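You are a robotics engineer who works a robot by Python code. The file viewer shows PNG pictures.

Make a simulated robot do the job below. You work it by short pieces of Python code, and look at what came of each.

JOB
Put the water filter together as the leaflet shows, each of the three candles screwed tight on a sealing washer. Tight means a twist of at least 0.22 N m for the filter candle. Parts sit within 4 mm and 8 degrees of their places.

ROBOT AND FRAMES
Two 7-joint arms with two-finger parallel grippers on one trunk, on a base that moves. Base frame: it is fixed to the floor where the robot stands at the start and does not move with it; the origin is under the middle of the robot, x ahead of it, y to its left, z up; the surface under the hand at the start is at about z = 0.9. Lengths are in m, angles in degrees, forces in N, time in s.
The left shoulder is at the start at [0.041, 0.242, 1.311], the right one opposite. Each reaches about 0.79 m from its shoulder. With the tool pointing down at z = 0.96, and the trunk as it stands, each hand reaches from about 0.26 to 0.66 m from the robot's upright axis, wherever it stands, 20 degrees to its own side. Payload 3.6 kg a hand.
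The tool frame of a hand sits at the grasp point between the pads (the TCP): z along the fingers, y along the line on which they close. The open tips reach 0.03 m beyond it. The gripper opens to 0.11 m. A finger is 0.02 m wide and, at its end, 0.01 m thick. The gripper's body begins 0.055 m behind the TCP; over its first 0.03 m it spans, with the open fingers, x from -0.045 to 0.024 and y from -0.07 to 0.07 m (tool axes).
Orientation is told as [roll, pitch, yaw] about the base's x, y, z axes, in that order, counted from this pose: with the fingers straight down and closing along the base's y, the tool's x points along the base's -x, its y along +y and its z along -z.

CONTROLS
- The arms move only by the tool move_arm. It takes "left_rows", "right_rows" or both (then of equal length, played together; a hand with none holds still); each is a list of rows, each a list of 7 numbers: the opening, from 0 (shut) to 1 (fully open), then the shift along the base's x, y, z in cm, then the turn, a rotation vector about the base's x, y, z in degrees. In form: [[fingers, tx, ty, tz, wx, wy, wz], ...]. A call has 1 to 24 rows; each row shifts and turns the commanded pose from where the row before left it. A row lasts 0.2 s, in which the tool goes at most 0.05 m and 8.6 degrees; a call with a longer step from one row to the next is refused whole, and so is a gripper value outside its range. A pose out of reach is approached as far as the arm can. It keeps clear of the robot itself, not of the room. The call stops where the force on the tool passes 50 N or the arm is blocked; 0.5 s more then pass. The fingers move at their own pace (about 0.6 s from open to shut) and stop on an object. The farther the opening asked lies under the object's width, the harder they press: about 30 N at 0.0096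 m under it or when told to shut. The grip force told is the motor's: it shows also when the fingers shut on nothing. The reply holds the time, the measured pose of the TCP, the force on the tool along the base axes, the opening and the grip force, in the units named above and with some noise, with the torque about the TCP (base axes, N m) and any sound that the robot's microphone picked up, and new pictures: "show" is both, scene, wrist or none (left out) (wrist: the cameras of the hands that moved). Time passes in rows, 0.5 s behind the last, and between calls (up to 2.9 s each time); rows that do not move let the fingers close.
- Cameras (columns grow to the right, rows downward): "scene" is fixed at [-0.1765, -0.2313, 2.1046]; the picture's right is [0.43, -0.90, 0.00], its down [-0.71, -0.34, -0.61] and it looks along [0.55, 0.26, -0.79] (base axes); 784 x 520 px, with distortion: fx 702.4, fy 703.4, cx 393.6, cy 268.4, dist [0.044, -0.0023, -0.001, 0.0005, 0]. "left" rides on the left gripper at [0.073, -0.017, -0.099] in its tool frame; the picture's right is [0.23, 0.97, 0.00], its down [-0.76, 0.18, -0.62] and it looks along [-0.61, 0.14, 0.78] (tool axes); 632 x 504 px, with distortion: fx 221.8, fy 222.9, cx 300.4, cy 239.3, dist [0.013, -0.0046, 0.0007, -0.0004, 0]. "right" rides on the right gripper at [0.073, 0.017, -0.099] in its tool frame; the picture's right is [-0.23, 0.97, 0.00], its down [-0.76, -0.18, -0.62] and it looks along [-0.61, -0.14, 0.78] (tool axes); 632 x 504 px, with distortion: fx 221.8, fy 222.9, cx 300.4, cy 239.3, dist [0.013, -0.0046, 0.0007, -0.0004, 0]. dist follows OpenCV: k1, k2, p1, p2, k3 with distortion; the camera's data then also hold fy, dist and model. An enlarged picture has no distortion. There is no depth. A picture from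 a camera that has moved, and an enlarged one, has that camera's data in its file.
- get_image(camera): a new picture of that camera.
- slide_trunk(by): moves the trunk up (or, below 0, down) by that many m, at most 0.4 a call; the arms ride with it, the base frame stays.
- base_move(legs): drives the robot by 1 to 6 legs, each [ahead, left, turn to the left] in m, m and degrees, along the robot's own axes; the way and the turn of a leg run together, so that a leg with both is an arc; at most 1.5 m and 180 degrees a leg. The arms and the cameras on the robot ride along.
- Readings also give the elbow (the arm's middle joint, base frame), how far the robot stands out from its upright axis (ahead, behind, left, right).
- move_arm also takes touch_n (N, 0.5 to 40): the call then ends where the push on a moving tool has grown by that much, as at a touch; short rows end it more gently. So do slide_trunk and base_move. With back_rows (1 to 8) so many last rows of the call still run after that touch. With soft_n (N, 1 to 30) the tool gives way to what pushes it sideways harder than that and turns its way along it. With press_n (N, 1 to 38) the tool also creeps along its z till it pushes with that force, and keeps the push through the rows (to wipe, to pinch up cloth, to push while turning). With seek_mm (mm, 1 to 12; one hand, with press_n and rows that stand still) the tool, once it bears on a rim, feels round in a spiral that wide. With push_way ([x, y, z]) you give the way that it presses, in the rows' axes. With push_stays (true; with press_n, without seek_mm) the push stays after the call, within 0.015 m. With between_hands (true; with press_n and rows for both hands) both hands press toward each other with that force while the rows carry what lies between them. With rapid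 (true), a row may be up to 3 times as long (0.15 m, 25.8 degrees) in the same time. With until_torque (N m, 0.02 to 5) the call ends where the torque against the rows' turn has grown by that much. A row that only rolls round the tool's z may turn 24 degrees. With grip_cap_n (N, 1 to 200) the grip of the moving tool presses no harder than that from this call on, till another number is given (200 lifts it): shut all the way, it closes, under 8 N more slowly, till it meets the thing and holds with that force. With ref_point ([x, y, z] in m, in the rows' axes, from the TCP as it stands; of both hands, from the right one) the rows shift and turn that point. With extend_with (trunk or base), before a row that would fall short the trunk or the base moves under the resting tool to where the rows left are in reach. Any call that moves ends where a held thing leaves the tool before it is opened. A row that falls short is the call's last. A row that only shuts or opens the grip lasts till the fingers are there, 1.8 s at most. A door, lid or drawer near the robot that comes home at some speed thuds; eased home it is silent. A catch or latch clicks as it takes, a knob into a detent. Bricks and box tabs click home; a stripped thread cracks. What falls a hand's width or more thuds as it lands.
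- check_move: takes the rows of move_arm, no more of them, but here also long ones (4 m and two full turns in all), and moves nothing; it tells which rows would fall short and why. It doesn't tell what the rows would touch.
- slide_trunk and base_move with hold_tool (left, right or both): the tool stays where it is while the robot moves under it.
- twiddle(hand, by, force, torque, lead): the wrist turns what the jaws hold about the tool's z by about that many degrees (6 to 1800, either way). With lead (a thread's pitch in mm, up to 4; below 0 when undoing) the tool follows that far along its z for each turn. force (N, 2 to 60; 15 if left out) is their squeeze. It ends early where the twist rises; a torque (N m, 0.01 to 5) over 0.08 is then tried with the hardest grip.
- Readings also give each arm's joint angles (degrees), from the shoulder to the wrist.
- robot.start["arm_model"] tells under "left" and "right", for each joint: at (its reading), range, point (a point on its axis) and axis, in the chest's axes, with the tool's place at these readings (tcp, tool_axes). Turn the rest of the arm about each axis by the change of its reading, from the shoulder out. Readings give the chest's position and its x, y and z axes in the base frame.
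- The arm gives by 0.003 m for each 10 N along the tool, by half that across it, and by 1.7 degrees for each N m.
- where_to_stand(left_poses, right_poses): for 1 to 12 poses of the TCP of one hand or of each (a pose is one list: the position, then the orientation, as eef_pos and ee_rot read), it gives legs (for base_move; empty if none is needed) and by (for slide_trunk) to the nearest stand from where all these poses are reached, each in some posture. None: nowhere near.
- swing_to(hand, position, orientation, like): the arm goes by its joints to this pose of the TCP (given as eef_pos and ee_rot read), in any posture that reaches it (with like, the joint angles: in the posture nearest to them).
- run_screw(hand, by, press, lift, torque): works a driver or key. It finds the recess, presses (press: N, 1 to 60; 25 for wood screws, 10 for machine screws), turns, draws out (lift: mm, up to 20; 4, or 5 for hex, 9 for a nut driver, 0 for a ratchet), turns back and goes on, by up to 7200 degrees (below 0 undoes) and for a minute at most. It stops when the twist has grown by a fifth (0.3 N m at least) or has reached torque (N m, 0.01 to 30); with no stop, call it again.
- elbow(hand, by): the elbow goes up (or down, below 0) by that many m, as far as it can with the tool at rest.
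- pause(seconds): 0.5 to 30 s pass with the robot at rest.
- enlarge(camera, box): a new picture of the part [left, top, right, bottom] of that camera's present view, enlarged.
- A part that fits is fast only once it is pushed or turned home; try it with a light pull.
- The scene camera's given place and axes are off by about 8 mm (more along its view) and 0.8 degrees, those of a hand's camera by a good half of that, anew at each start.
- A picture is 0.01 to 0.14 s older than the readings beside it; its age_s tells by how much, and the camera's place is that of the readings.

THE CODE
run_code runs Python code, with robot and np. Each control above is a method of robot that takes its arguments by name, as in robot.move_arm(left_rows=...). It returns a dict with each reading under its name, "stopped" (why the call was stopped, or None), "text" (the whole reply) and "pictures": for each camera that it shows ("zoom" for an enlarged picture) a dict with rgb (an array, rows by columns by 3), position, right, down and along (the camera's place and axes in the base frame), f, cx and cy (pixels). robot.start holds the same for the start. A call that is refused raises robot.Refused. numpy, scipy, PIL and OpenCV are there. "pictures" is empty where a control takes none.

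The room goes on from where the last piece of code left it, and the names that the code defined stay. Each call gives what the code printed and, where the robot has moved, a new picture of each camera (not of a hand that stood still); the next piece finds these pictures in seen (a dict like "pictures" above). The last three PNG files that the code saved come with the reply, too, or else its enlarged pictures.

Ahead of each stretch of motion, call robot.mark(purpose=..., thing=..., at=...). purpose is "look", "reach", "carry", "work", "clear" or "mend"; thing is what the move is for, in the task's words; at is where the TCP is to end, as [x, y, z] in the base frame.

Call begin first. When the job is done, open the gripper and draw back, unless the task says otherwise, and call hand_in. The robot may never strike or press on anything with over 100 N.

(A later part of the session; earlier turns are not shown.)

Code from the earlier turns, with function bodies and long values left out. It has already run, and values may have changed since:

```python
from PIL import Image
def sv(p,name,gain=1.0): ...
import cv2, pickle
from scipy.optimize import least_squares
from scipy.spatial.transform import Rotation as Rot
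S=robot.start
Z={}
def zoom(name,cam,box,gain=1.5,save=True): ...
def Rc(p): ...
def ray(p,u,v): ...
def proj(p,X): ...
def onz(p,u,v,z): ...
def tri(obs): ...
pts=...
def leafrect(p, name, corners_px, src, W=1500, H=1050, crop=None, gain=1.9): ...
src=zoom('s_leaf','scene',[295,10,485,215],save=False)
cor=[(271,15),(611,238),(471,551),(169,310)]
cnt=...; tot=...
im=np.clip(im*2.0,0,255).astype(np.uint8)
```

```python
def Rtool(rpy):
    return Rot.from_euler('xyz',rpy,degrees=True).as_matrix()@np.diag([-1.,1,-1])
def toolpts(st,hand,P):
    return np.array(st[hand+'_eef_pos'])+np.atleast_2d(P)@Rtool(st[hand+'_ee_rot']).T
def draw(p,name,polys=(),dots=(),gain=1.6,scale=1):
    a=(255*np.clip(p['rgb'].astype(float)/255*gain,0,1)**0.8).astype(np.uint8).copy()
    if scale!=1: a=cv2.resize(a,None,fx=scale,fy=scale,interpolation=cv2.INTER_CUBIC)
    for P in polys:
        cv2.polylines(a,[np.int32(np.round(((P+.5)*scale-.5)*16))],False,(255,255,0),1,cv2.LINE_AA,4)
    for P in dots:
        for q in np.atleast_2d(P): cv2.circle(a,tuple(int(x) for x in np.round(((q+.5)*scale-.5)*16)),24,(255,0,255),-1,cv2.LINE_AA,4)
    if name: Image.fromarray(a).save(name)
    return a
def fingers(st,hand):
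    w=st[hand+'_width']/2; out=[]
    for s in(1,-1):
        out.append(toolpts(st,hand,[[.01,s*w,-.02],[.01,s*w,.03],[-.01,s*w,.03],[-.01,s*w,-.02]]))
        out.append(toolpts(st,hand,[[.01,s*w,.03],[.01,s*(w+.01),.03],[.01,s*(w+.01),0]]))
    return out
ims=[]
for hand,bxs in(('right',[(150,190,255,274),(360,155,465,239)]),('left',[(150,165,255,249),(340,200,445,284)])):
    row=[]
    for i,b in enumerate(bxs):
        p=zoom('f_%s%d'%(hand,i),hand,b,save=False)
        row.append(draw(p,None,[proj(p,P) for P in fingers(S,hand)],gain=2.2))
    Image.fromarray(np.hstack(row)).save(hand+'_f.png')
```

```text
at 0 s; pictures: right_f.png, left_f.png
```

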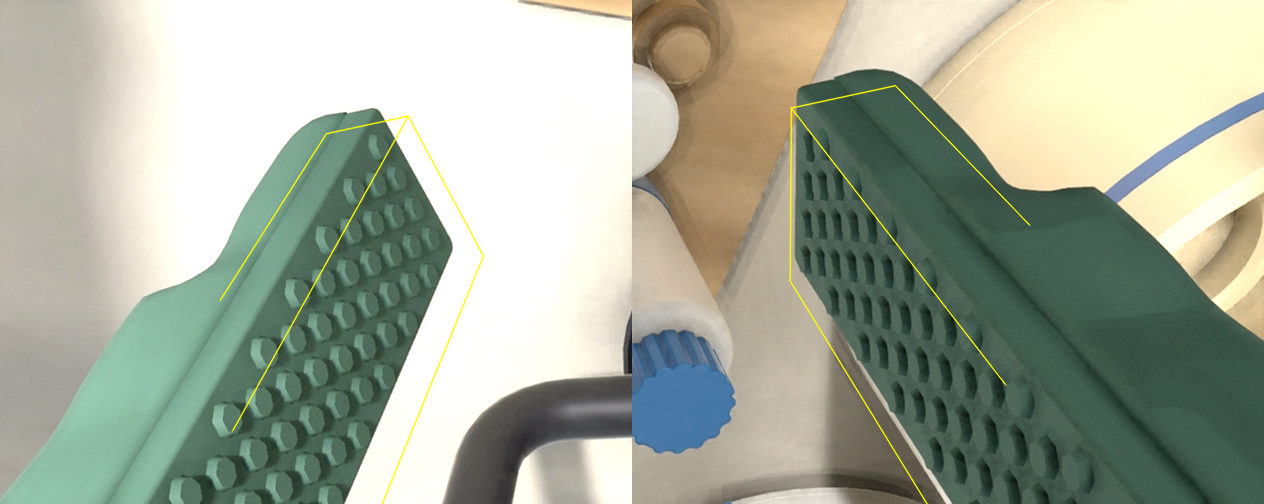

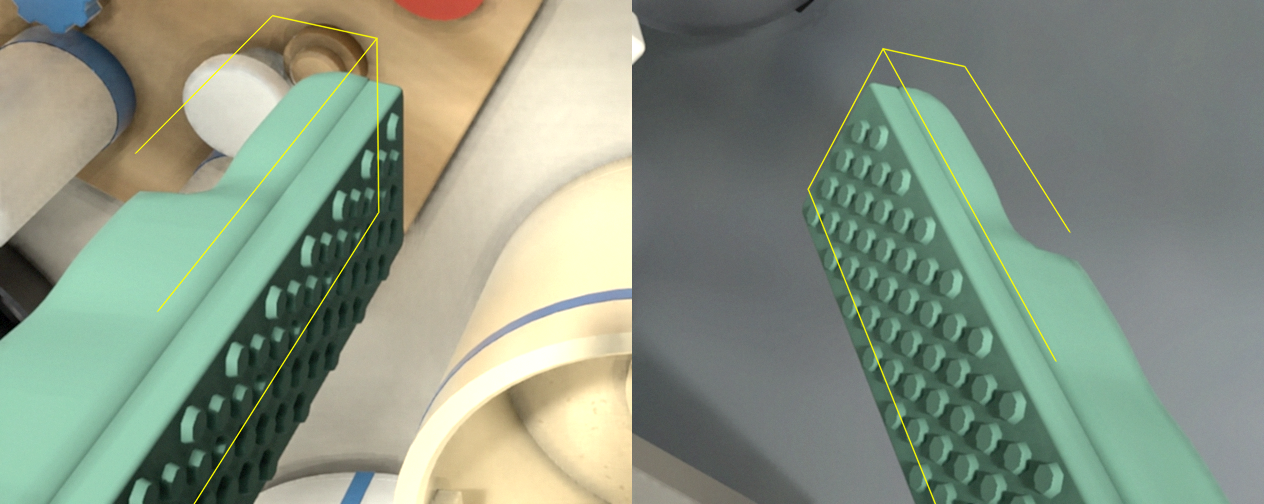

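```python
lib = r'''
import numpy as np, cv2
from scipy.ndimage import map_coordinates, gaussian_filter
OFF={c:np.zeros(6) for c in('scene','left','right')}
PAR={}   # name -> value
def cal(p,off=None):
    o=(off or OFF)[p['cam']]; R=Rc(p)
    q=dict(p); q['position']=np.array(p['position'])+R.T@o[:3]
    R2=Rot.from_rotvec(o[3:]).as_matrix().T@R
    q['right'],q['down'],q['along']=R2
    return q
def rays(p,uv):
    uv=np.atleast_2d(np.array(uv,float))
    if p.get('dist') is not None:
        K=np.array([[p['f'],0,p['cx']],[0,p.get('fy',p['f']),p['cy']],[0,0,1]])
        xy=cv2.undistortPoints(uv[:,None,:].copy(),K,np.array(p['dist'],float))[:,0]
    else: xy=(uv-[p['cx'],p['cy']])/p['f']
    return np.c_[xy,np.ones(len(xy))]@Rc(p)
def circ(c,r,a0=0,a1=360,n=90):
    a=np.radians(np.linspace(a0,a1,n)); return np.c_[c[0]+r*np.cos(a),c[1]+r*np.sin(a),np.full(n,c[2])]
def circres(q,uv,c,r):
    d=rays(q,uv); o=np.array(q['position']); X=o+d*((c[2]-o[2])/d[:,2])[:,None]
    a=np.arctan2(X[:,1]-c[1],X[:,0]-c[0])
    P=np.c_[c[0]+r*np.cos(a),c[1]+r*np.sin(a),np.full(len(a),c[2])]
    T=np.c_[-np.sin(a),np.cos(a),0*a]
    u=proj(q,P); t=proj(q,P+1e-4*T)-u; t/=np.linalg.norm(t,axis=1)[:,None]
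    e=uv-u; return e[:,0]*t[:,1]-e[:,1]*t[:,0]
def fit1(q,uv,z=None,r=None,init=None):
    uv=np.array(uv,float); z0=z if z is not None else init[2]
    d=rays(q,uv); o=np.array(q['position']); X=o+d*((z0-o[2])/d[:,2])[:,None]
    A=np.c_[2*X[:,:2],np.ones(len(X))]; s=np.linalg.lstsq(A,(X[:,:2]**2).sum(1),rcond=None)[0]
    c=np.array([s[0],s[1],z0]); rr=np.sqrt(s[2]+s[0]**2+s[1]**2)
    if r is not None and z is None:
        c=o+(c-o)*r/rr; rr=r
    return c,rr
def snap(q,c,r,rng=((0,360),),search=5,n=40,chan=None,sign=0,minedge=3,sig=1.0):
    im=q['rgb'].astype(float)
    if chan is not None: im=(im@np.array(chan,float))[...,None]
    im=gaussian_filter(im,(sig,sig,0)); out=[]
    H,W=im.shape[:2]; s=np.arange(-search,search+.01,.25)
    tot=sum(b-a for a,b in rng)
    for a0,a1 in rng:
        m=max(2,int(n*(a1-a0)/tot))
        P=proj(q,circ(c,r,a0,a1,m)); T=proj(q,circ(c,r,a0+.1,a1+.1,m))-P; O=proj(q,circ(c,r*1.01,a0,a1,m))-P
        for u,t,oo in zip(P,T,O):
            t=t/np.linalg.norm(t); nn=np.array([t[1],-t[0]]); nn*=np.sign(nn@oo)
            if not(search+2<u[0]<W-search-3 and search+2<u[1]<H-search-3): continue
            pr=0
            for k in(-1.5,0,1.5):
                L=u+k*t+s[:,None]*nn
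                pr=pr+np.stack([map_coordinates(im[...,ch],[L[:,1],L[:,0]],order=1) for ch in range(im.shape[2])],1)/3
            g=np.gradient(pr,.25,axis=0)
            g=np.linalg.norm(g,axis=1) if sign==0 else sign*g.sum(1)
            g=gaussian_filter(g,2); i=int(np.argmax(g))
            if g[i]<minedge or i in(0,len(s)-1): continue
            out.append(u+s[i]*nn)
    return np.array(out)
def snapfit(q,uv,z,rng=((0,360),),search=5,**k):
    c,r=fit1(q,uv,z=z)
    for se in(search,max(2,search*.6)):
        e=snap(q,c,r,rng,se,**k); c,r=fit1(q,e,z=z)
        for _ in range(2):
            res=circres(q,e,c,r); keep=np.abs(res)<max(.6,2.5*np.median(np.abs(res))*1.48); e=e[keep]; c,r=fit1(q,e,z=z)
    return e,c,r
OBS=[]; PRI={}
def val(n,P): return P[n] if isinstance(n,str) else n
def addc(pic,uv,xy,z,r,w=1.0):
    uv=np.array(uv,float); q=cal(Z[pic])
    z0=PAR[z] if z in PAR else None
    assert z0 is not None
    c,rr=fit1(q,uv,z=z0)
    PAR.setdefault(xy+'.x',c[0]);PAR.setdefault(xy+'.y',c[1]);PAR.setdefault(r,rr)
    OBS.append(dict(k='c',pic=pic,uv=uv,xy=xy,z=z,r=r,w=w))
def addp(pic,uv,xy,z=None,w=1.0,z0=0.92):
    z=z or xy+'.z'; PAR.setdefault(z,z0); X=onz(cal(Z[pic]),*uv,PAR[z])
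    PAR.setdefault(xy+'.x',X[0]);PAR.setdefault(xy+'.y',X[1])
    OBS.append(dict(k='p',pic=pic,uv=np.array(uv,float),xy=xy,z=z,w=w))
def addf(pic,uv,side,x,d,z,w=1.0):
    OBS.append(dict(k='f',pic=pic,uv=np.array(uv,float),side=side,x=x,d=d,z=z,w=w))
def obsres(o,P,q):
    sc=q['f']/(702.4 if q['cam']=='scene' else 221.8); sg=0.5+0.12*sc
    if o['k']=='c':
        r=circres(q,o['uv'],[P[o['xy']+'.x'],P[o['xy']+'.y'],P[o['z']]],P[o['r']])
        return r/sg*o['w']*min(1,np.sqrt(8/len(r)))
    if o['k']=='p':
        return (proj(q,[P[o['xy']+'.x'],P[o['xy']+'.y'],P[o['z']]])[0]-o['uv'])/(sg+.7)*o['w']
    if o['k']=='f':
        # nominal tool frame from the nominal camera pose
        p=Z[o['pic']]; Rt,tp=toolfromcam(p)
        X=tp+Rt@np.array([val(o['x'],P),o['side']*(p['width']/2+val(o['d'],P)),val(o['z'],P)])
        return (proj(q,X)[0]-o['uv'])/(sg+1.0)*o['w']
def toolfromcam(p):
    return Rtool(p['rot']),np.array(p['tcp'])
def solve(verbose=True,fixcam=False,names=None):
    used=set()
    for o in OBS:
        if 'xy' in o: used|={o['xy']+'.x',o['xy']+'.y'}
        for k in('z','r','x','d'):
            if isinstance(o.get(k),str): used.add(o[k])
    keys=sorted(used); cams=list(OFF)
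    x0=np.r_[np.concatenate([OFF[c] for c in cams]),[PAR[k] for k in keys]]
    sg={'scene':np.r_[.006,.006,.012,[np.radians(.6)]*3],'left':np.r_[.003,.003,.005,[np.radians(.4)]*3]}; sg['right']=sg['left']
    idx={k:18+i for i,k in enumerate(keys)}
    def unpack(x): return {c:x[6*i:6*i+6] for i,c in enumerate(cams)},dict(zip(keys,x[18:]))
    def parts(x,sel=None):
        off,P=unpack(x); Q={}; out=[]
        for i in(sel if sel is not None else range(len(OBS))):
            o=OBS[i]
            if o['pic'] not in Q: Q[o['pic']]=cal(Z[o['pic']],off)
            out.append(obsres(o,P,Q[o['pic']]))
        return out
    def pri(x):
        off,P=unpack(x)
        return np.r_[np.concatenate([off[c]/sg[c] for c in cams]),[(P[k]-m)/s for k,(m,s) in PRI.items() if k in P],(x[18:]-x0[18:])/.2]
    dep=[[] for _ in x0]
    for i,o in enumerate(OBS):
        ci=cams.index(Z[o['pic']]['cam'])
        for j in range(6): dep[6*ci+j].append(i)
        ns=[o[k] for k in('z','r','x','d') if isinstance(o.get(k),str)]+([o['xy']+'.x',o['xy']+'.y'] if 'xy' in o else [])
        for n in set(ns): dep[idx[n]].append(i)
    def F(x): return np.r_[np.concatenate(parts(x)),pri(x)]
    def J(x):
        b=parts(x); st=np.r_[0,np.cumsum([len(r) for r in b])]; p0=pri(x); Jm=np.zeros((st[-1]+len(p0),len(x)))
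        for j in range(len(x)):
            y=x.copy(); y[j]+=1e-6
            for i,r in zip(dep[j],parts(y,dep[j])): Jm[st[i]:st[i+1],j]=(r-b[i])/1e-6
            Jm[st[-1]:,j]=(pri(y)-p0)/1e-6
        return Jm
    s=least_squares(F,x0,J,loss='soft_l1',f_scale=2.0,x_scale='jac',max_nfev=40)
    off,P=unpack(s.x); OFF.update({c:v.copy() for c,v in off.items()}); PAR.update(P)
    C=np.linalg.pinv(s.jac.T@s.jac); sd=np.sqrt(np.diag(C))
    global SD; SD=dict(zip(keys,sd[18:]))
    if verbose:
        for i,c in enumerate(cams): print(c,'t mm',np.round(OFF[c][:3]*1e3,1),'+-',np.round(sd[6*i:6*i+3]*1e3,1),'deg',np.round(np.degrees(OFF[c][3:]),2),'+-',np.round(np.degrees(sd[6*i+3:6*i+6]),2))
        bad=[(o['pic'],o.get('xy','f'),o['z'],round(float(np.sqrt(np.mean(r**2))),1)) for o,r in zip(OBS,parts(s.x)) if np.sqrt(np.mean(r**2))>1.3]
        print('cost',round(s.cost,1),'n',len(s.fun),'bad',bad)
        print('; '.join('%s %.4f(%.1f)'%(k,P[k],SD[k]*1e3) for k in keys if names is None or any(k.startswith(n) for n in names)))
def XY(n): return np.array([PAR[n+'.x'],PAR[n+'.y']])
def C3(n,z): return np.r_[XY(n),val(z,PAR)]
def zoom(name,cam,box,gain=1.5,save=True):
    r=robot.enlarge(camera=cam,box=[int(b) for b in box]); p=r['pictures']['zoom']; p['cam']=cam
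    if cam!='scene':
        st=r if cam+'_eef_pos' in r else LAST
        p['tcp']=np.array(st[cam+'_eef_pos']);p['rot']=np.array(st[cam+'_ee_rot']);p['width']=st[cam+'_width']
    Z[name]=p
    if save: sv(p,name+'.png',gain)
    return p
'''
exec(lib); LAST=S
for n,p in Z.items():
    c=p['cam']
    if c!='scene': p['tcp']=np.array(S[c+'_eef_pos']);p['rot']=np.array(S[c+'_ee_rot']);p['width']=S[c+'_width']
r=robot.enlarge(camera='right',box=[225,55,425,235]); print(r.keys(), r['pictures']['zoom']['position'])
r=robot.get_image(camera='right'); print(r.keys(), r['pictures']['right']['position'],r['text'])
# nominal mount from the readings
for h in('left','right'):
    p=S['pictures'][h]; Rt=Rtool(S[h+'_ee_rot']); print(Rt.T@(p['position']-S[h+'_eef_pos']), Rc(p)@Rt)
```

```text
dict_keys(['stopped', 'text', '2.83 times; it has an f, cx and cy of its own', 'pictures']) [ 0.2662 -0.0642  1.321 ]
dict_keys(['stopped', 'text', 'taken', 'pictures']) [ 0.2662 -0.0642  1.321 ] taken
[ 0.0722 -0.0155 -0.0998] [[ 0.2293  0.9733  0.0009]
 [-0.7608  0.1799 -0.6234]
 [-0.607   0.1423  0.7818]]
[ 0.0728  0.0165 -0.0994] [[-0.2282  0.9736 -0.0009]
 [-0.761  -0.179  -0.6236]
 [-0.6073 -0.1416  0.7817]]
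at 0 s; pictures: 036_zoom.png
```

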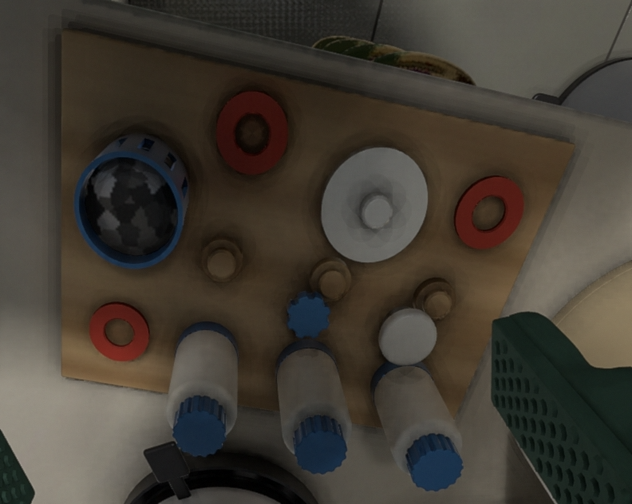

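```python
MR={'left':np.array([[.2287,.9735,0],[-.761,.1788,-.6236],[-.6071,.1426,.7818]]),'right':np.array([[-.2287,.9735,0],[-.761,-.1788,-.6236],[-.6071,-.1426,.7818]])}
for h in MR:
    u,s,vt=np.linalg.svd(MR[h]); MR[h]=u@vt
MP={'left':np.array([.073,-.017,-.099]),'right':np.array([.073,.017,-.099])}
def toolfromcam(p):
    h=p['cam']; Rt=Rc(p).T@MR[h]; return Rt,np.array(p['position'])-Rt@MP[h]
SHOW={}
def circle(pic,uv,xy,z,r,z0,rng=((0,360),),search=4,w=1.0,**k):
    PAR.setdefault(z,z0); q=cal(Z[pic])
    if search: e,c,rr=snapfit(q,uv,PAR[z],rng,search,**k)
    else: e=np.array(uv,float)
    addc(pic,e,xy,z,r,w); SHOW.setdefault(pic,[]).append(e)
RED=(1,-1,0)
circle('s_b1',[(63,280),(126,222),(189,278),(126,335)],'wB','w.top','w.R',.912,rng=((-70,120),),chan=RED)
circle('s_b2',[(80,311),(147,247),(215,310),(148,375)],'wA','wA.top','w.R',.912,rng=((-70,110),),chan=RED)
circle('s_b2',[(544,190),(610,129),(678,190),(611,251)],'wC','w.top','w.R',.912,rng=((-80,100),),chan=RED)
circle('r_board',[(216,133),(252,93),(289,132),(252,174)],'wA','wA.top','w.R',.912,rng=((-100,100),),chan=RED)
circle('r_board',[(456,215),(495,178),(524,207),(483,249)],'wB','w.top','w.R',.912,rng=((-45,135),),chan=RED)
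circle('r_board',[(90,331),(118,304),(149,333),(120,361)],'wC','w.top','w.R',.912,rng=((-125,50),),chan=RED)
circle('l_board',[(274,175),(298,154),(341,203),(320,226)],'wA','wA.top','w.R',.912,rng=((-155,20),),chan=RED)
circle('l_board',[(480,338),(503,318),(534,348),(512,370)],'wB','w.top','w.R',.912,rng=((-125,55),),chan=RED)
circle('l_board',[(135,279),(152,264),(199,305),(182,322)],'wC','w.top','w.R',.912,rng=((-150,25),),chan=RED)
# basket lid disc
circle('s_b1',[(196,410),(297,315),(399,405),(298,501)],'cap','cap.top','cap.R',.92)
circle('r_board',[(321,215),(380,148),(428,195),(366,262)],'cap','cap.top','cap.R',.92,rng=((-60,120),))
circle('l_board',[(364,280),(398,250),(455,310),(422,340)],'cap','cap.top','cap.R',.92,rng=((-140,40),))
# basket rim outer
circle('s_b2',[(297,290),(395,195),(495,285),(397,380)],'bas','bas.top','bas.R',.97,rng=((-80,100),))
circle('r_board',[(75,205),(127,151),(185,212),(133,269)],'bas','bas.top','bas.R',.97,rng=((-140,40),))
circle('l_board',[(76,165),(103,139),(186,222),(158,248)],'bas','bas.top','bas.R',.97,rng=((-160,10),))
# lower tank outer rim
circle('s_low',[(173,195),(377,28),(580,185),(378,351)],'low','low.top','low.R',1.03,rng=((-55,115),))
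circle('r_tank',[(521,285),(440,203),(280,237),(450,410),(490,360)],'low','low.top','low.R',1.03,rng=((-10,140),))
circle('l_tank',[(149,305),(310,202),(467,325),(430,402),(170,370)],'low','low.top','low.R',1.03,rng=((40,100),(-90,-50)))
for k,v in pts.items():
    if k in('board corner far right','board corner near right','board corner near left','peg1','peg2','peg3','tapknob','candle1 top','candle2 top'):
        for n,uv in zip(['s_board','r_board','l_board'],v):
            if uv: addp(n,uv,k.replace(' ','_'),w=.6)
addp('r_tank',(503,76),'ccorner',z0=.9); addp('l_tank',(576,154),'ccorner',z0=.9)
addp('r_tank',(386,117),'spindle',z0=.96); addp('l_tank',(424,148),'spindle',z0=.96)
# fingers
PAR.update({'f.x':.01,'f.xm':-.01,'f.d':.001,'f.z':.03,'f.sx':.008,'f.sd':0.})
PRI.update({'f.x':(.01,.0005),'f.xm':(-.01,.0005),'f.d':(.0007,.001),'f.z':(.03,.001),'f.sd':(0,.0007),'f.sx':(.008,.002)})
for pic,side,a,b in[('f_right0',-1,(377,109),(453,247)),('f_right1',1,(165,89),(164,262)),('f_left0',-1,(402,88),(403,238)),('f_left1',1,(238,84),(171,207))]:
    addf(pic,a,side,'f.x','f.d','f.z',w=.7); addf(pic,b,side,'f.xm','f.d','f.z',w=.7)
studs={('f_right0',-1):[(378,146),(353,189),(327,239),(297,293),(264,352),(227,419),(185,492)],
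('f_left1',1):[(245,138),(266,181),(290,229),(318,283),(347,342),(379,407),(414,480)],
('f_left0',-1):[(395,127),(370,165),(342,207),(311,252),(276,302),(237,359),(194,425)]}
for (pic,side),L in studs.items():
    for i,uv in enumerate(L):
        PAR.setdefault('f.z%d'%i,.026-.005*i); addf(pic,uv,side,'f.sx','f.sd','f.z%d'%i,w=.5)
solve()
def sheet(names,fn,cols=2):
    ims=[draw(Z[n],None,dots=SHOW.get(n,[])) for n in names]
    H=max(i.shape[0] for i in ims);W=max(i.shape[1] for i in ims)
    ims=[np.pad(i,((0,H-i.shape[0]),(0,W-i.shape[1]),(0,0))) for i in ims]
    while len(ims)%cols: ims.append(ims[0]*0)
    Image.fromarray(np.vstack([np.hstack(ims[i:i+cols]) for i in range(0,len(ims),cols)])).save(fn)
sheet(['s_b1','s_b2','r_board','l_board'],'a.png'); sheet(['s_low','r_tank','l_tank'],'b.png')
```

```text
scene t mm [ 4.8 -0.8  8.3] +- [4.7 4.3 3.7] deg [-0.16  0.61  0.52] +- [0.2  0.21 0.13]
left t mm [ 0.6 -0.9 -8.4] +- [0.3 0.8 1.8] deg [ 0.23 -0.09 -0.42] +- [0.18 0.1  0.09]
right t mm [0.2 1.2 0.8] +- [0.5 0.9 1.8] deg [-0.35  0.32 -0.31] +- [0.21 0.17 0.11]
cost 69.1 n 898 bad [('l_tank', 'ccorner', 'ccorner.z', 2.0), ('f_right0', 'f', 'f.z', 1.9), ('f_right0', 'f', 'f.z', 2.0), ('f_left1', 'f', 'f.z', 1.8), ('f_left1', 'f', 'f.z', 2.2), ('f_left1', 'f', 'f.z3', 1.3), ('f_left1', 'f', 'f.z4', 1.8), ('f_left1', 'f', 'f.z5', 2.2), ('f_left1', 'f', 'f.z6', 2.8)]
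bas.R 0.0278(0.2); bas.top 0.9693(2.7); bas.x 0.3337(1.5); bas.y -0.1415(1.0); board_corner_far_right.x 0.4373(2.5); board_corner_far_right.y -0.2381(2.3); board_corner_far_right.z 0.9068(4.1); board_corner_near_left.x 0.3674(2.2); board_corner_near_left.y 0.1067(1.5); board_corner_near_left.z 0.9058(5.0); board_corner_near_right.x 0.2537(1.6); board_corner_near_right.y -0.1592(1.6); board_corner_near_right.z 0.9064(3.7); candle1_top.x 0.4416(2.3); candle1_top.y -0.1309(1.5); candle1_top.z 1.0144(3.4); candle2_top.x 0.4696(2.5); candle2_top.y -0.0666(1.3); candle2_top.z 1.0118(3.6); cap.R 0.0312(0.2); cap.top 0.9176(2.9); cap.x 0.3726(1.6); cap.y -0.0105(0.7); ccorner.x 0.4494(2.8); ccorner.y 0.3365(2.4); ccorner.z 0.8948(4.6); f.d 0.0015(0.6); f.sd 0.0002(0.6); f.sx 0.0083(0.8); f.x 0.0097(0.4); f.xm -0.0097(0.4); f.z 0.0302(1.0); f.z0 0.0225(1.6); f.z1 0.0142(1.5); f.z2 0.0058(1.5); f.z3 -0.0026(1.5); f.z4 -0.0109(1.5); f.z5 -0.0192(1.5); f.z6 -0.0275(1.5); low.R 0.0970(0.6); low.top 1.0244(2.9); low.x 0.5382(2.2); low.y 0.1763(0.6); peg1.x 0.3816(2.1); peg1.y -0.1059(1.5); peg1.z 0.9231(4.1); peg2.x 0.4083(2.4); peg2.y -0.0408(1.3); peg2.z 0.9244(4.5); peg3.x 0.4328(12.9); peg3.y 0.0215(6.2); peg3.z 0.9320(27.6); spindle.x 0.4290(2.0); spindle.y 0.2224(1.3); spindle.z 0.9644(3.4); tapknob.x 0.4239(2.5); tapknob.y -0.0591(1.3); tapknob.z 0.9277(4.4); w.R 0.0199(0.2); w.top 0.9141(3.0); wA.top 0.9143(2.9); wA.x 0.3206(1.5); wA.y -0.0729(0.8); wB.x 0.3922(1.7); wB.y 0.0572(0.6); wC.x 0.4139(1.9); wC.y -0.1850(1.4)
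at 0 s; pictures: a.png, b.png
```

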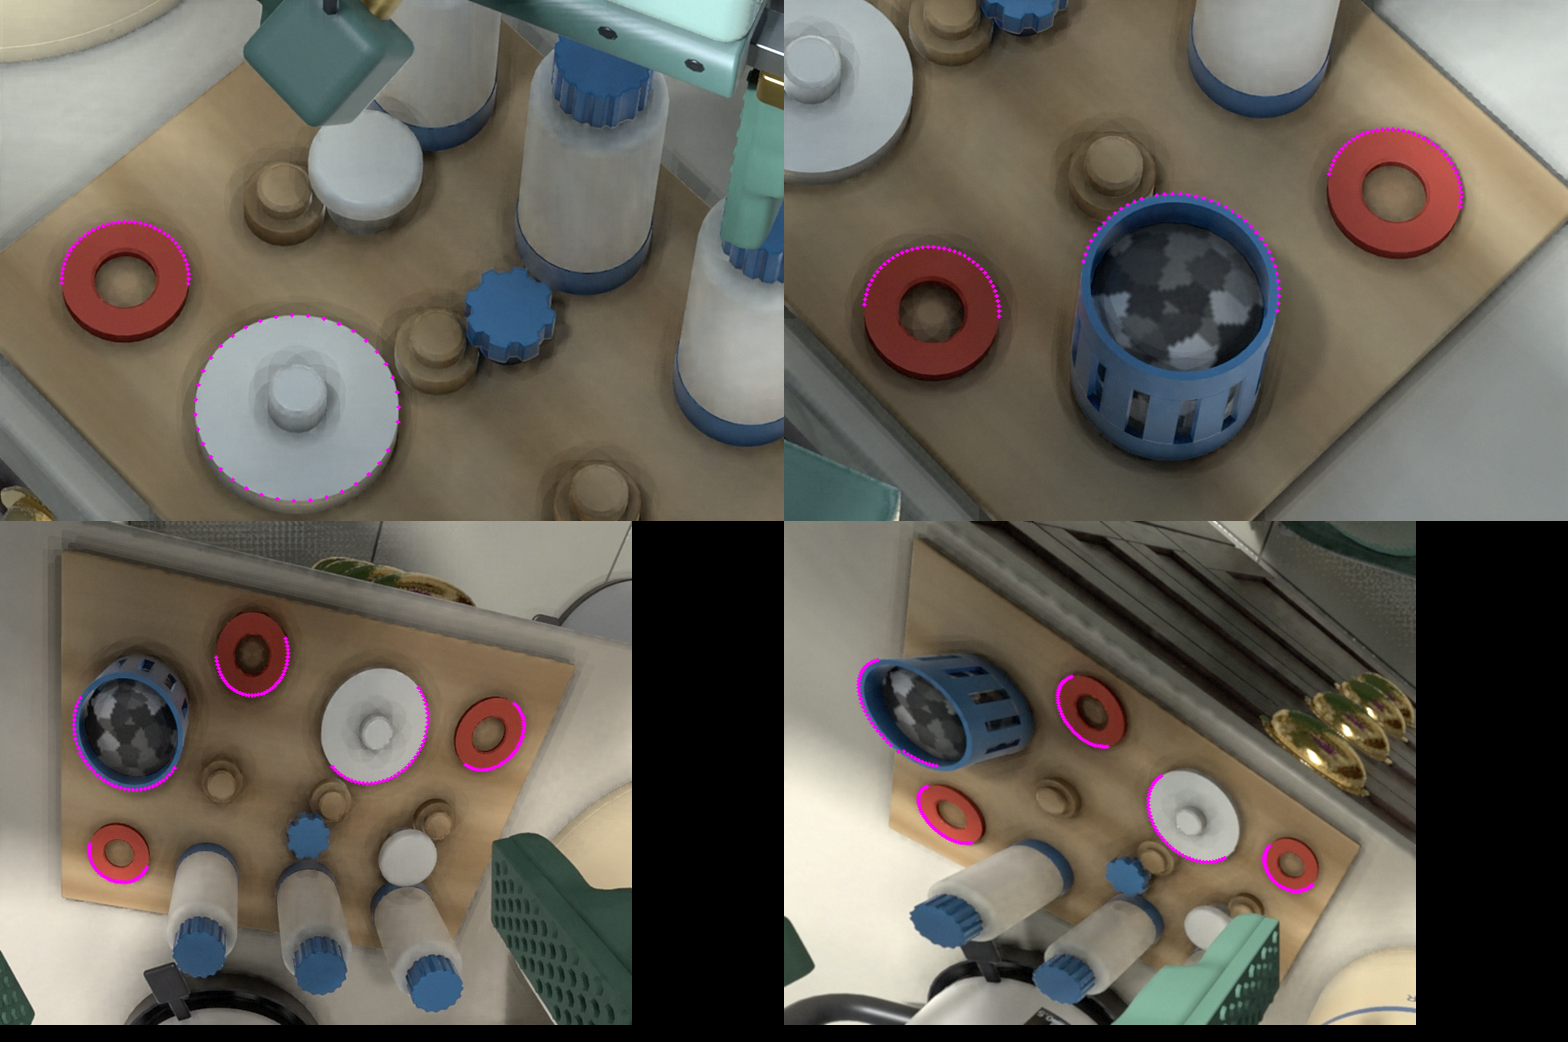

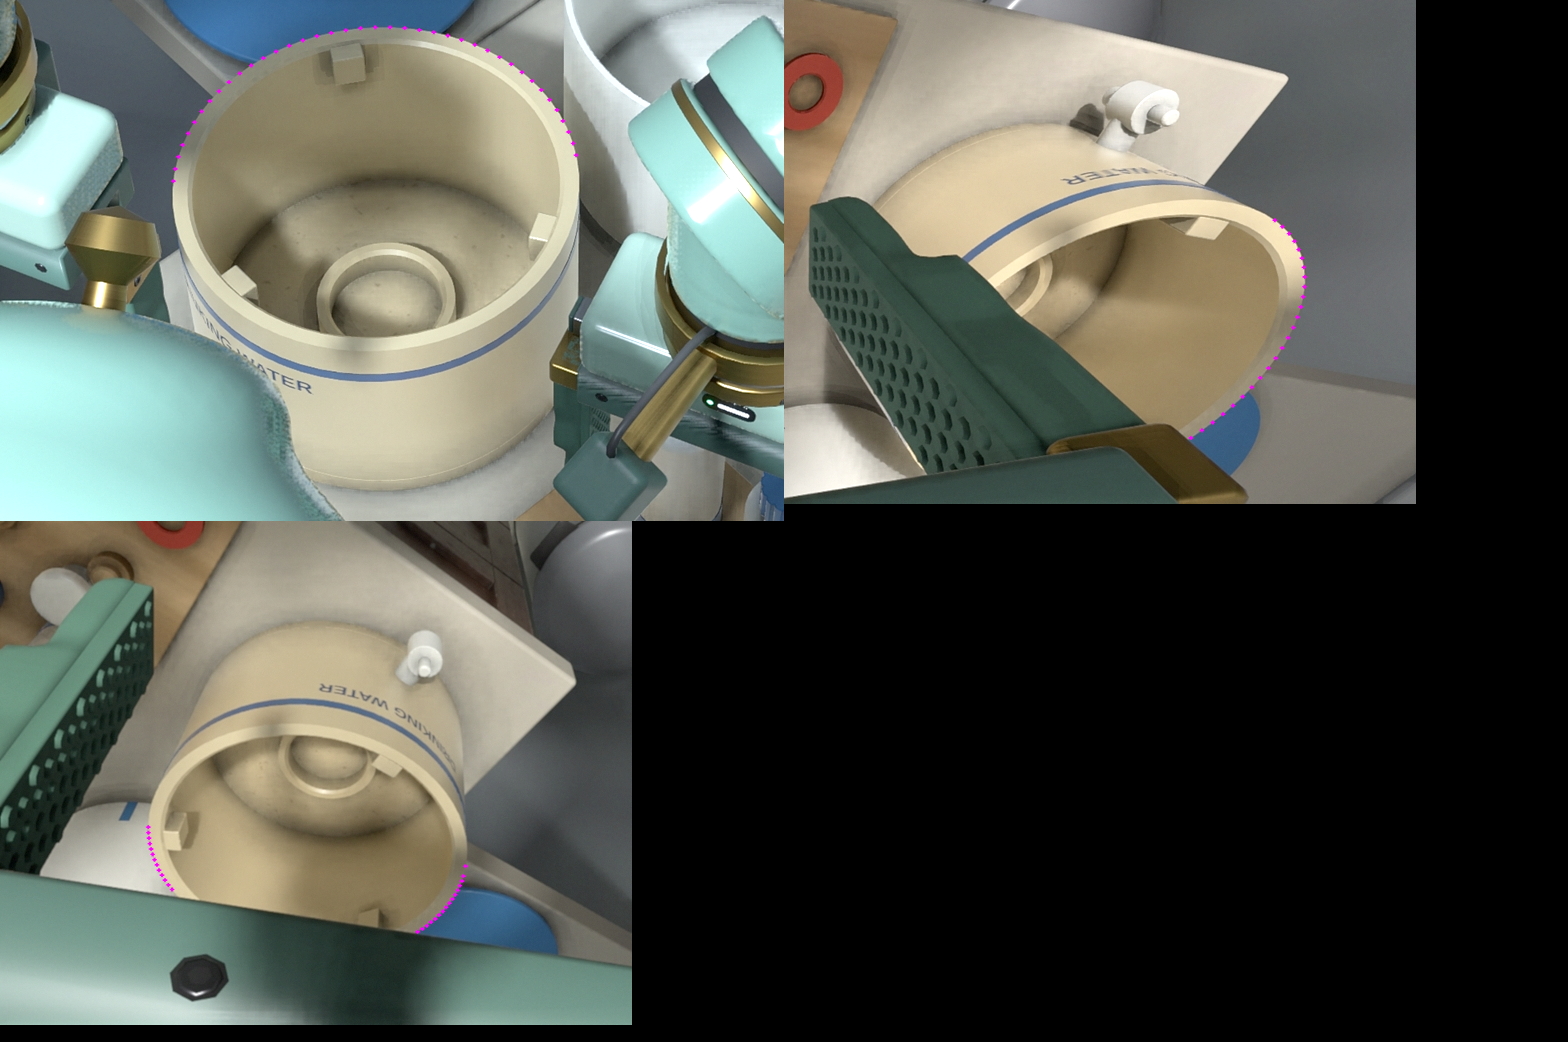

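```python
def coax(q,uv,xy,z0=0.95):
    f=lambda x: circres(q,np.array(uv,float),[xy[0],xy[1],x[0]],x[1])
    c,r=fit1(q,uv,z=z0); s=least_squares(f,[z0,r],x_scale=.001); return s.x,np.round(np.abs(s.fun).max(),1)
L=XY('low'); q=cal(Z['s_low']); ql=cal(Z['l_tank'])
print('rim inner',coax(q,[(192,195),(375,45),(560,190),(378,337)],L,1.02))
print('ring outer',coax(q,[(316,300),(386,242),(456,300),(340,258),(436,260)],L,.92), coax(ql,[(278,225),(325,277),(374,250),(290,257)],L,.92))
print('ring inner',coax(q,[(331,305),(386,255),(442,303)],L,.92))
print('ring floor',coax(q,[(336,310),(387,270),(438,310)],L,.90))
print('floor',coax(q,[(240,245),(300,195),(385,177),(470,197),(520,235)],L,.9))
print('bottom',coax(q,[(310,482),(390,491),(470,473),(540,425)],L,.9))
for a,b in(((240,279),(388,242)),((543,226),(176,314)),((347,52),(370,400))):
    X,e=tri([(q,*a),(ql,*b)]); d=X[:2]-L; print('lug',X,e,np.hypot(*d),np.degrees(np.arctan2(d[1],d[0])))
d=XY('spindle')-L; print('tap',np.hypot(*d),np.degrees(np.arctan2(d[1],d[0])))
qu=cal(Z['s_up'])
for z in(1.01,1.02,1.03):
    e,c,r=snapfit(qu,[(107,245),(370,55),(633,260),(590,370),(150,350)],z,((-100,130),),4); print('upper',c,r)
print('upper inner',fit1(qu,[(116,250),(370,64),(622,260),(585,362),(160,348)],z=1.02))
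qd=cal(Z['s_lid'])
for z in(.905,.915):
    print('lid',fit1(qd,[(91,265),(360,67),(607,250),(540,385),(200,422)],z=z))
print('stud',onz(qd,344,206,.93),onz(qd,345,235,.915), 36/qd['f']*np.linalg.norm(onz(qd,344,206,.93)-qd['position']))
qr=cal(Z['r_up']); 
X,e=tri([(qr,295,221),(ql,128,290)]); print('mark',X,e)
print('upper bottom',fit1(qr,[(136,370),(160,290),(220,235),(300,200),(390,190),(470,205)],z=.908))
qb=cal(Z['r_board']);qs=cal(Z['s_board']);qlb=cal(Z['l_board'])
print('lidknob',tri([(qs,311,130),(qb,407,337)]))
print('capknob',tri([(qs,280,235),(qb,377,212),(qlb,404,301)]))
print('candle3',onz(qb,435,466,1.013))
q1=cal(Z['s_b1']);q2=cal(Z['s_b2'])
print('cap knob dia',fit1(q1,[(269,392),(298,364),(327,392),(298,418)],z=.93))
print('lid knob dia',fit1(q1,[(309,160),(365,110),(423,160),(366,208)],z=.935))
print('tap knob dia',fit1(q1,[(466,308),(514,268),(555,312),(508,348)],z=.928))
print('washer hole',fit1(q1,[(94,278),(126,248),(159,278),(126,307)],z=.914))
print('basket bottom',coax(q2,[(290,395),(330,445),(385,461),(440,440),(470,405)],XY('bas'),.91))
print('basket inner',coax(q2,[(307,290),(395,204),(484,285),(397,371)],XY('bas'),.97))
print('candle base',fit1(q1,[(516,240),(545,282),(590,294),(630,280),(652,240)],z=.908))
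print('candle knob',fit1(qb,[(294,449),(320,425),(347,449),(321,474)],z=1.013))
```

```text
rim inner (array([1.0219, 0.0878]), np.float64(0.5))
ring outer (array([0.9259, 0.0354]), np.float64(1.4)) (array([0.9249, 0.0353]), np.float64(1.5))
ring inner (array([0.9251, 0.0282]), np.float64(1.9))
ring floor (array([0.9148, 0.0261]), np.float64(1.4))
floor (array([0.9192, 0.0835]), np.float64(3.7))
bottom (array([0.905 , 0.0999]), np.float64(1.1))
lug [0.4643 0.2107 1.0173] [0.8, 0.8] 0.08151231442760776 155.022120241575
lug [0.5518 0.0945 1.016 ] [1.4, 1.4] 0.08289438160245705 -80.5265635341604
lug [0.6131 0.2292 1.0071] [4.1, 4.1] 0.09176805334913239 35.222236840824486
tap 0.11847832623060432 157.09397484681622
upper [0.7411 0.0614 1.01  ] 0.09827721620805427
upper [0.7327 0.0587 1.02  ] 0.09737435938208883
upper [0.7244 0.0559 1.03  ] 0.0964715025561244
upper inner (array([0.7321, 0.0583, 1.02  ]), np.float64(0.09321316238935898))
lid (array([0.7607, 0.3272, 0.905 ]), np.float64(0.09836612792301984))
lid (array([0.7529, 0.3225, 0.915 ]), np.float64(0.09754195543687653))
stud [0.7613 0.3283 0.93  ] [0.7602 0.3283 0.915 ] 0.013642135433028795
mark [0.6264 0.0348 0.9229] [0.8, 0.8]
upper bottom (array([0.7249, 0.0553, 0.908 ]), np.float64(0.09701238497881245))
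lidknob (array([0.4481, 0.0001, 0.938 ]), [0.1, 0.1])
capknob (array([ 0.3728, -0.0104,  0.9272]), [0.4, 0.4, 0.2])
candle3 [ 0.497  -0.0014  1.013 ]
cap knob dia (array([ 0.3716, -0.0113,  0.93  ]), np.float64(0.008922741478337949))
lid knob dia (array([0.4514, 0.001 , 0.935 ]), np.float64(0.017748926249118585))
tap knob dia (array([ 0.4256, -0.0591,  0.928 ]), np.float64(0.013788380491099409))
washer hole (array([0.3923, 0.0566, 0.914 ]), np.float64(0.010280618706937918))
basket bottom (array([0.9105, 0.028 ]), np.float64(2.0))
basket inner (array([0.9685, 0.0251]), np.float64(0.1))
candle base (array([ 0.47  , -0.0672,  0.908 ]), np.float64(0.021764134638220075))
candle knob (array([ 0.471 , -0.0659,  1.013 ]), np.float64(0.016162314002213345))
at 0 s; pictures: none, as the robot has not moved
```

```python
print('upper floor',coax(qu,[(160,343),(220,298),(300,271),(370,267),(450,283),(520,318),(560,350)],np.array([.728,.057]),.91))
f=lambda x: circres(qu,np.array([(160,343),(220,298),(300,271),(370,267),(450,283),(520,318),(560,350)],float),[.728,.057,x[0]],.093)
print(least_squares(f,[.91],x_scale=.001).x)
zoom('r_base','right',[180,0,440,110],2.5); zoom('l_base','left',[120,0,400,150],2.5)
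zoom('s_grip','scene',[385,280,515,385],1.3)
```

```text
upper floor (array([0.9041, 0.0953]), np.float64(10.2))
[0.9073]
at 0 s; pictures: r_base.png, l_base.png, s_grip.png
```

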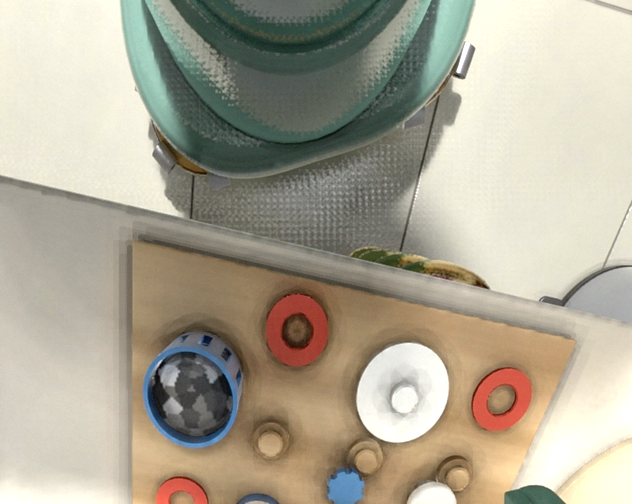

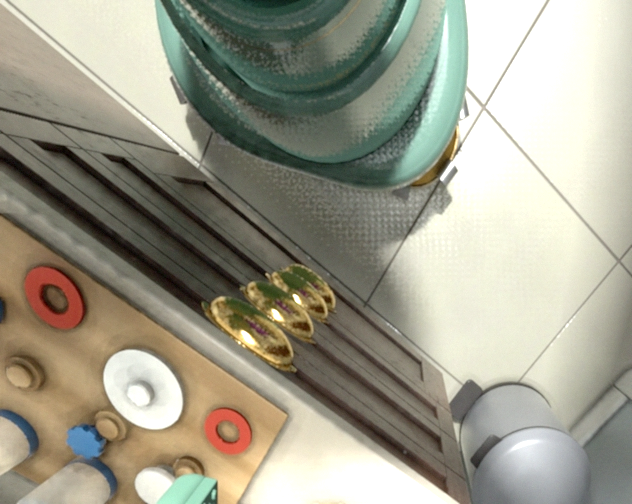

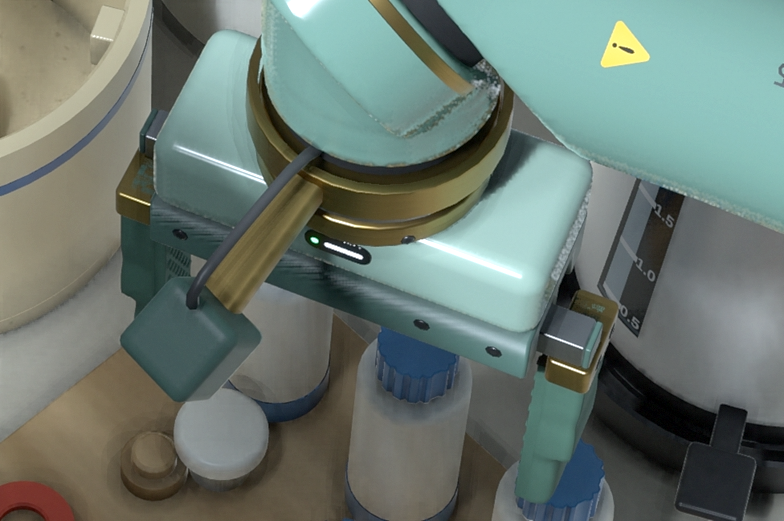

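```python
qa=cal(Z['r_base']);qb=cal(Z['l_base'])
th=np.radians(-23.3); U=np.array([np.cos(th),np.sin(th)]);V=np.array([-np.sin(th),np.cos(th)])
def uvz(X): return np.round([X[:2]@U,X[:2]@V,X[2]],3)
for nm,a,b in[('sensor R',(163,155),(178,90)),('sensor L',(466,60),(448,175)),('pedal',(550,300),(466,400))]:
    X,e=tri([(qa,*a),(qb,*b)]); print(nm,X,e)
for z in(.15,.25):
    print('outline',z,[np.round(onz(qb,*p,z)[:2],3) for p in[(157,20),(175,80),(215,135),(300,175),(400,187),(445,150),(467,60)]])
for nm,p,z in[('cab foot',(185,155),0),('cab foot',(365,305),0),('cab end',(443,372),0.05),('pedal',(452,407),.02),('pedal',(470,380),.02),('bin foot',(510,383),0.0),('bin foot',(462,430),0),('bin foot',(553,415),0),('bin top',(530,428),.3),('bin top',(588,475),.3),('edge',(0,212),.9),('edge',(440,498),.9),('skirt',(585,430),0),('skirt',(630,395),0)]:
    X=onz(qb,*p,z); print(nm,X,uvz(X))
for p in[(0,177),(630,322)]: print('edge r',uvz(onz(qa,*p,.9)))
X,e=tri([(qa,490,290),(qb,297,370)]);print('handle',X,uvz(X),e)
for p in[(0,283),(200,470)]: print('back counter edge',uvz(onz(qd,*p,.9)))
for p in[(580,410),(705,323)]: print('seam',uvz(onz(qd,*p,.9)))
# gripper body from the right camera: rail edge at z=-0.055
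p=dict(S['pictures']['right']);p['cam']='right';q=cal(p);Rt,tp=toolfromcam(p)
def tool_on(q,u,v,ax,val,Rt,tp):
    o,d=ray(q,u,v);o=Rt.T@(o-tp);d=Rt.T@d;return o+d*(val-o[ax])/d[ax]
for uv in[(112,313),(497,253),(68,378),(558,320),(122,332),(474,282)]:
    print(uv,tool_on(q,*uv,0,.024,Rt,tp),tool_on(q,*uv,2,-.055,Rt,tp))
qg=cal(Z['s_grip'])
for uv in[(150,238),(527,378),(152,200),(535,335),(592,165),(220,32)]:
    print(uv,tool_on(qg,*uv,0,.024,Rt,tp),tool_on(qg,*uv,0,-.045,Rt,tp))
for uv in[(121,340),(181,402),(261,340),(190,278)]:print('cam',tool_on(qg,*uv,2,-.11,Rt,tp))
```

```text
sensor R [ 0.1384 -0.2433  0.1477] [0.2, 0.2]
sensor L [0.1361 0.2316 0.13  ] [2.0, 2.0]
pedal [0.4898 0.3799 0.1311] [13.8, 13.8]
outline 0.15 [array([ 0.066, -0.272]), array([ 0.128, -0.247]), array([ 0.181, -0.181]), array([ 0.199, -0.031]), array([0.172, 0.15 ]), array([0.105, 0.216]), array([-0.008,  0.22 ])]
outline 0.25 [array([ 0.078, -0.235]), array([ 0.135, -0.212]), array([ 0.183, -0.152]), array([ 0.2  , -0.013]), array([0.175, 0.152]), array([0.113, 0.213]), array([0.01 , 0.217])]
cab foot [ 0.2211 -0.2844  0.    ] [ 0.316 -0.174  0.   ]
cab foot [0.3896 0.1146 0.    ] [0.313 0.259 0.   ]
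cab end [0.4745 0.3247 0.05  ] [0.307 0.486 0.05 ]
pedal [0.5545 0.3735 0.02  ] [0.362 0.562 0.02 ]
pedal [0.4823 0.3982 0.02  ] [0.285 0.556 0.02 ]
bin foot [0.4692 0.5016 0.    ] [0.233 0.646 0.   ]
bin foot [0.6098 0.4194 0.    ] [0.394 0.626 0.   ]
bin foot [0.5162 0.6389 0.    ] [0.221 0.791 0.   ]
bin top [0.4844 0.502  0.3   ] [0.246 0.653 0.3  ]
bin top [0.5494 0.6645 0.3   ] [0.242 0.828 0.3  ]
edge [ 0.2767 -0.1085  0.9   ] [0.297 0.01  0.9  ]
edge [0.4141 0.2593 0.9   ] [0.278 0.402 0.9  ]
skirt [0.532  0.7374 0.    ] [0.197 0.888 0.   ]
skirt [0.4236 0.8092 0.    ] [0.069 0.911 0.   ]
edge r [ 0.281 -0.123  0.9  ]
edge r [0.279 0.277 0.9  ]
handle [0.3535 0.0898 0.7787] [0.289 0.222 0.779] [9.2, 9.2]
back counter edge [0.463 0.682 0.9  ]
back counter edge [0.463 0.559 0.9  ]
seam [0.586 0.487 0.9  ]
seam [0.649 0.488 0.9  ]
(112, 313) [ 0.024  -0.0546 -0.0587] [ 0.0197 -0.0612 -0.055 ]
(497, 253) [ 0.024   0.0565 -0.0579] [ 0.0207  0.0592 -0.055 ]
(68, 378) [ 0.024  -0.0533 -0.0771] [-0.0238 -0.1239 -0.055 ]
(558, 320) [ 0.024   0.0554 -0.076 ] [-0.0194  0.0906 -0.055 ]
(122, 332) [ 0.024  -0.0457 -0.066 ] [ 0.0081 -0.0667 -0.055 ]
(474, 282) [ 0.024   0.047  -0.0654] [ 0.0093  0.0563 -0.055 ]
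(150, 238) [ 0.024   0.0551 -0.0569] [-0.045   0.0844  0.0594]
(527, 378) [ 0.024  -0.0563 -0.0596] [-0.045  -0.0428  0.0563]
(152, 200) [ 0.024   0.0548 -0.0763] [-0.045   0.084   0.0373]
(535, 335) [ 0.024  -0.0562 -0.0818] [-0.045  -0.0427  0.031 ]
(592, 165) [ 0.024  -0.0621 -0.1658] [-0.045  -0.0495 -0.065 ]
(220, 32) [ 0.024   0.0372 -0.1643] [-0.045   0.064  -0.0632]
cam [ 0.0867  0.0359 -0.11  ]
cam [ 0.0969  0.0146 -0.11  ]
cam [ 0.0718  0.0034 -0.11  ]
cam [ 0.0623  0.0274 -0.11  ]
at 0 s; pictures: none, as the robot has not moved
```

```python
AM=S['arm_model']
def fk(h,q,full=False):
    m=AM[h]; R=np.eye(3); t=np.zeros(3); P=[];A=[]
    for i in range(7):
        a=np.array(m['axis'][i]);a=a/np.linalg.norm(a);p=np.array(m['point'][i])
        P.append(R@p+t);A.append(R@a)
        Ri=Rot.from_rotvec(a*np.radians(q[i]-m['at'][i])).as_matrix()
        t=R@(p-Ri@p)+t; R=R@Ri
    T=np.array(m['tool_axes']).T
    return (R@np.array(m['tcp'])+t,R@T)+((np.array(P),np.array(A)) if full else ())
CP0=np.array(S['chest position'])-np.r_[S['robot x, y, heading'][:2],0]*0; CA0=np.array(S['chest axes']).T
def chest(stand,dz=0):
    Rz=Rot.from_euler('z',stand[2],degrees=True).as_matrix()
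    return np.r_[stand[:2],dz]+Rz@CP0,Rz@CA0
def ik(h,pos,Rw,ch,q0,it=60):
    cp,ca=ch; p=ca.T@(np.array(pos)-cp); Rg=ca.T@Rw; q=np.array(q0,float); rg=np.array(AM[h]['range'])
    for k in range(it):
        x,R,P,A=fk(h,q,True); e=np.r_[p-x,.3*Rot.from_matrix(Rg@R.T).as_rotvec()]
        if np.linalg.norm(e)<2e-4: break
        J=np.r_[np.cross(A,x-P).T,.3*A.T]
        dq=np.degrees(J.T@np.linalg.solve(J@J.T+1e-4*np.eye(6),e)); dq*=min(1,15/np.abs(dq).max())
        q=np.clip(q+dq,rg[:,0],rg[:,1])
    x,R,P,A=fk(h,q,True)
    return q,np.linalg.norm(e),cp+ca@P[3]
def Ryt(yaw,tilt=0):
    # yaw about base z; tilt>0 leans the body toward tool -x (camera rises)
    return Rot.from_euler('z',yaw,degrees=True).as_matrix()@Rot.from_euler('y',tilt,degrees=True).as_matrix()@np.diag([-1.,1,-1])
for h in('left','right'):
    x,R=fk(h,S[h+'_joint angles']); print(CP0+CA0@x,S[h+'_eef_pos'])
print(Ryt(0,10))
hd=-23.3
st=np.r_[0.02*U+0.27*V,hd]; print(st); ch=chest(st)
def pol(c,r,a,z): return np.r_[c+r*np.array([np.cos(np.radians(a)),np.sin(np.radians(a))]),z]
UP=np.array([.728,.057])
def yawscan(h,pos,tilt=0):
    out=[]
    for sgn in(1,-1):
        q=np.array(S[h+'_joint angles'],float); ok=[]
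        for y in np.arange(0,300,10)*sgn:
            q2,e,el=ik(h,pos,Ryt(hd+y,tilt),ch,q)
            if e>1e-3:
                if y!=0: break
            else: ok.append(y)
            q=q2
            if y==0: q0=q2; 
            if abs(q2[6])>171: break
        out.append(ok[-1] if ok else None)
    return out,np.round(q0)
for nm,pos in[('basket',[.334,-.1415,.98]),('ring',[*L,.98]),('over tank',[*L,1.13]),('spindle',[.429,.222,.99]),('post near R',pol(L,.048,217,1.065)),('post near L',pol(L,.048,97,1.065)),('post far',pol(L,.048,337,1.065)),('candle over far',pol(L,.048,337,1.27)),('wA',[.32,-.073,.94]),('wB',[.392,.057,.94]),('wC',[.414,-.185,.94]),('up rim near',pol(UP,.095,157,1.0)),('up rim near high',pol(UP,.095,157,1.16)),('lid',[.76,.328,.95]),('lid over',[*L,1.2])]:
    print(nm,'L',*yawscan('left',pos),'R',*yawscan('right',pos))
```

```text
[0.2869 0.1964 1.2569] [0.2881, 0.1952, 1.2555]
[ 0.3376 -0.0806  1.2227] [0.3388, -0.0807, 1.2215]
[[-0.9848  0.     -0.1736]
 [ 0.      1.      0.    ]
 [ 0.1736  0.     -0.9848]]
[  0.1252   0.2401 -23.3   ]
basket L [None, None] [  70.  -23.  -93.   39. -141.  100. -132.] R [np.int64(40), np.int64(-290)] [  77.   63. -100.  124. -137.   88. -141.]
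ring L [np.int64(290), np.int64(-50)] [  79.   30.  -99.  105. -134.   94. -131.] R [np.int64(40), np.int64(-290)] [  78.   -8.  -98.   71. -132.   96. -128.]
over tank L [np.int64(290), np.int64(-40)] [  96.   32.  -92.  111. -122.  108. -136.] R [np.int64(40), np.int64(-290)] [  95.   -6.  -90.   78. -123.  109. -131.]
spindle L [np.int64(290), np.int64(-80)] [  78.   33. -103.  129. -144.   98. -111.] R [np.int64(70), np.int64(-290)] [  77.   -6. -100.   97. -138.  101. -106.]
post near R L [np.int64(290), np.int64(-50)] [  89.   25.  -95.  111. -128.  102. -125.] R [np.int64(50), np.int64(-290)] [  87.    2.  -94.   92. -129.  105. -123.]
post near L L [np.int64(290), np.int64(-40)] [  88.   40.  -95.  119. -129.  102. -133.] R [np.int64(50), np.int64(-290)] [  87.  -14.  -94.   73. -128.  104. -126.]
post far L [np.int64(290), np.int64(-30)] [  89.   28.  -95.   98. -126.  101. -141.] R [np.int64(30), np.int64(-290)] [  88.   -9.  -94.   64. -125.  103. -139.]
candle over far L [np.int64(290), np.int64(-10)] [ 113.   26.  -89.   92. -114.  122. -155.] R [np.int64(10), np.int64(-290)] [ 113.  -12.  -89.   55. -114.  121. -153.]
wA L [None, None] [  66.  -23.  -99.   59. -143.   98. -120.] R [np.int64(60), np.int64(-290)] [  71.   53. -104.  127. -147.   88. -126.]
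wB L [np.int64(290), np.int64(-70)] [  74.    1. -104.   95. -139.   94. -109.] R [np.int64(70), np.int64(-290)] [  72.   24. -103.  114. -145.   94. -114.]
wC L [None, None] [  69.  -23. -101.    6. -126.   90. -148.] R [np.int64(20), np.int64(-290)] [  75.   52.  -98.   99. -130.   82. -152.]
up rim near L [np.int64(290), np.int64(-20)] [  83.   13.  -96.   67. -125.   94. -153.] R [np.int64(10), np.int64(-290)] [  81.  -16.  -95.   32. -124.   95. -159.]
up rim near high L [np.int64(290), np.int64(-10)] [ 100.   15.  -93.   71. -119.  110. -159.] R [np.int64(10), np.int64(-290)] [ 100.  -12.  -94.   41. -118.  111. -162.]
lid L [None, None] [  87.   37. -115.   63. -101.   73. -172.] R [None, None] [  73.  -23. -102.    2. -121.   90. -151.]
lid over L [np.int64(290), np.int64(-30)] [ 104.   31.  -88.  109. -117.  115. -140.] R [np.int64(30), np.int64(-290)] [ 103.   -6.  -87.   76. -119.  115. -135.]
at 0 s; pictures: none, as the robot has not moved
```

```python
tgt=st[:2]-np.array([0.0,0.0]); t2=np.radians(hd)/2
al=np.array([[np.cos(-t2),-np.sin(-t2)],[np.sin(-t2),np.cos(-t2)]])@tgt*(t2/np.sin(t2)); print(al)
robot.mark(purpose='reach',thing='mineral basket (stand square to the counter)',at=[0.404,0.032,1.22])
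r=robot.base_move(legs=[[float(al[0]),float(al[1]),hd]]); LAST=r
print(r['text'])
```

```text
[0.0746 0.2622]
time_s: 2.1
left_eef_pos: [0.4671, 0.3056, 1.257]
left_ee_rot: [0.0, 0.0, -23.2]
left_ft_force: [-0.4, -0.2, -0.1]
left_wrist_torque: [-0.01, 0.01, -0.05]
left_width: 0.1101
left_grip_force: 0.0
left_joint angles: [112.2, 53.1, -78.8, 134.7, -106.5, 124.3, -138.2]
left_elbow: [0.5315, 0.5811, 1.3827]
right_eef_pos: [0.4045, 0.0321, 1.2207]
right_ee_rot: [0.1, 0.1, -23.3]
right_ft_force: [0.5, -0.2, 0.8]
right_wrist_torque: [0.05, -0.01, 0.02]
right_width: 0.11
right_grip_force: 0.2
right_joint angles: [104.3, 28.9, -81.5, 119.7, -115.5, 119.8, -128.3]
right_elbow: [0.2805, -0.2263, 1.3711]
trunk travel left (down, up): [-0.425, 0.338]
robot x, y, heading: [0.1237, 0.2397, -23.3]
stands out: [0.403, 0.294, 0.539, 0.43]
chest position: [0.1452, 0.231, 1.3118]
chest axes: [[0.917, -0.3944, -0.0592], [0.3952, 0.9186, 0.0011], [0.054, -0.0244, 0.9982]]
at 2 s; pictures: scene, right, left
```

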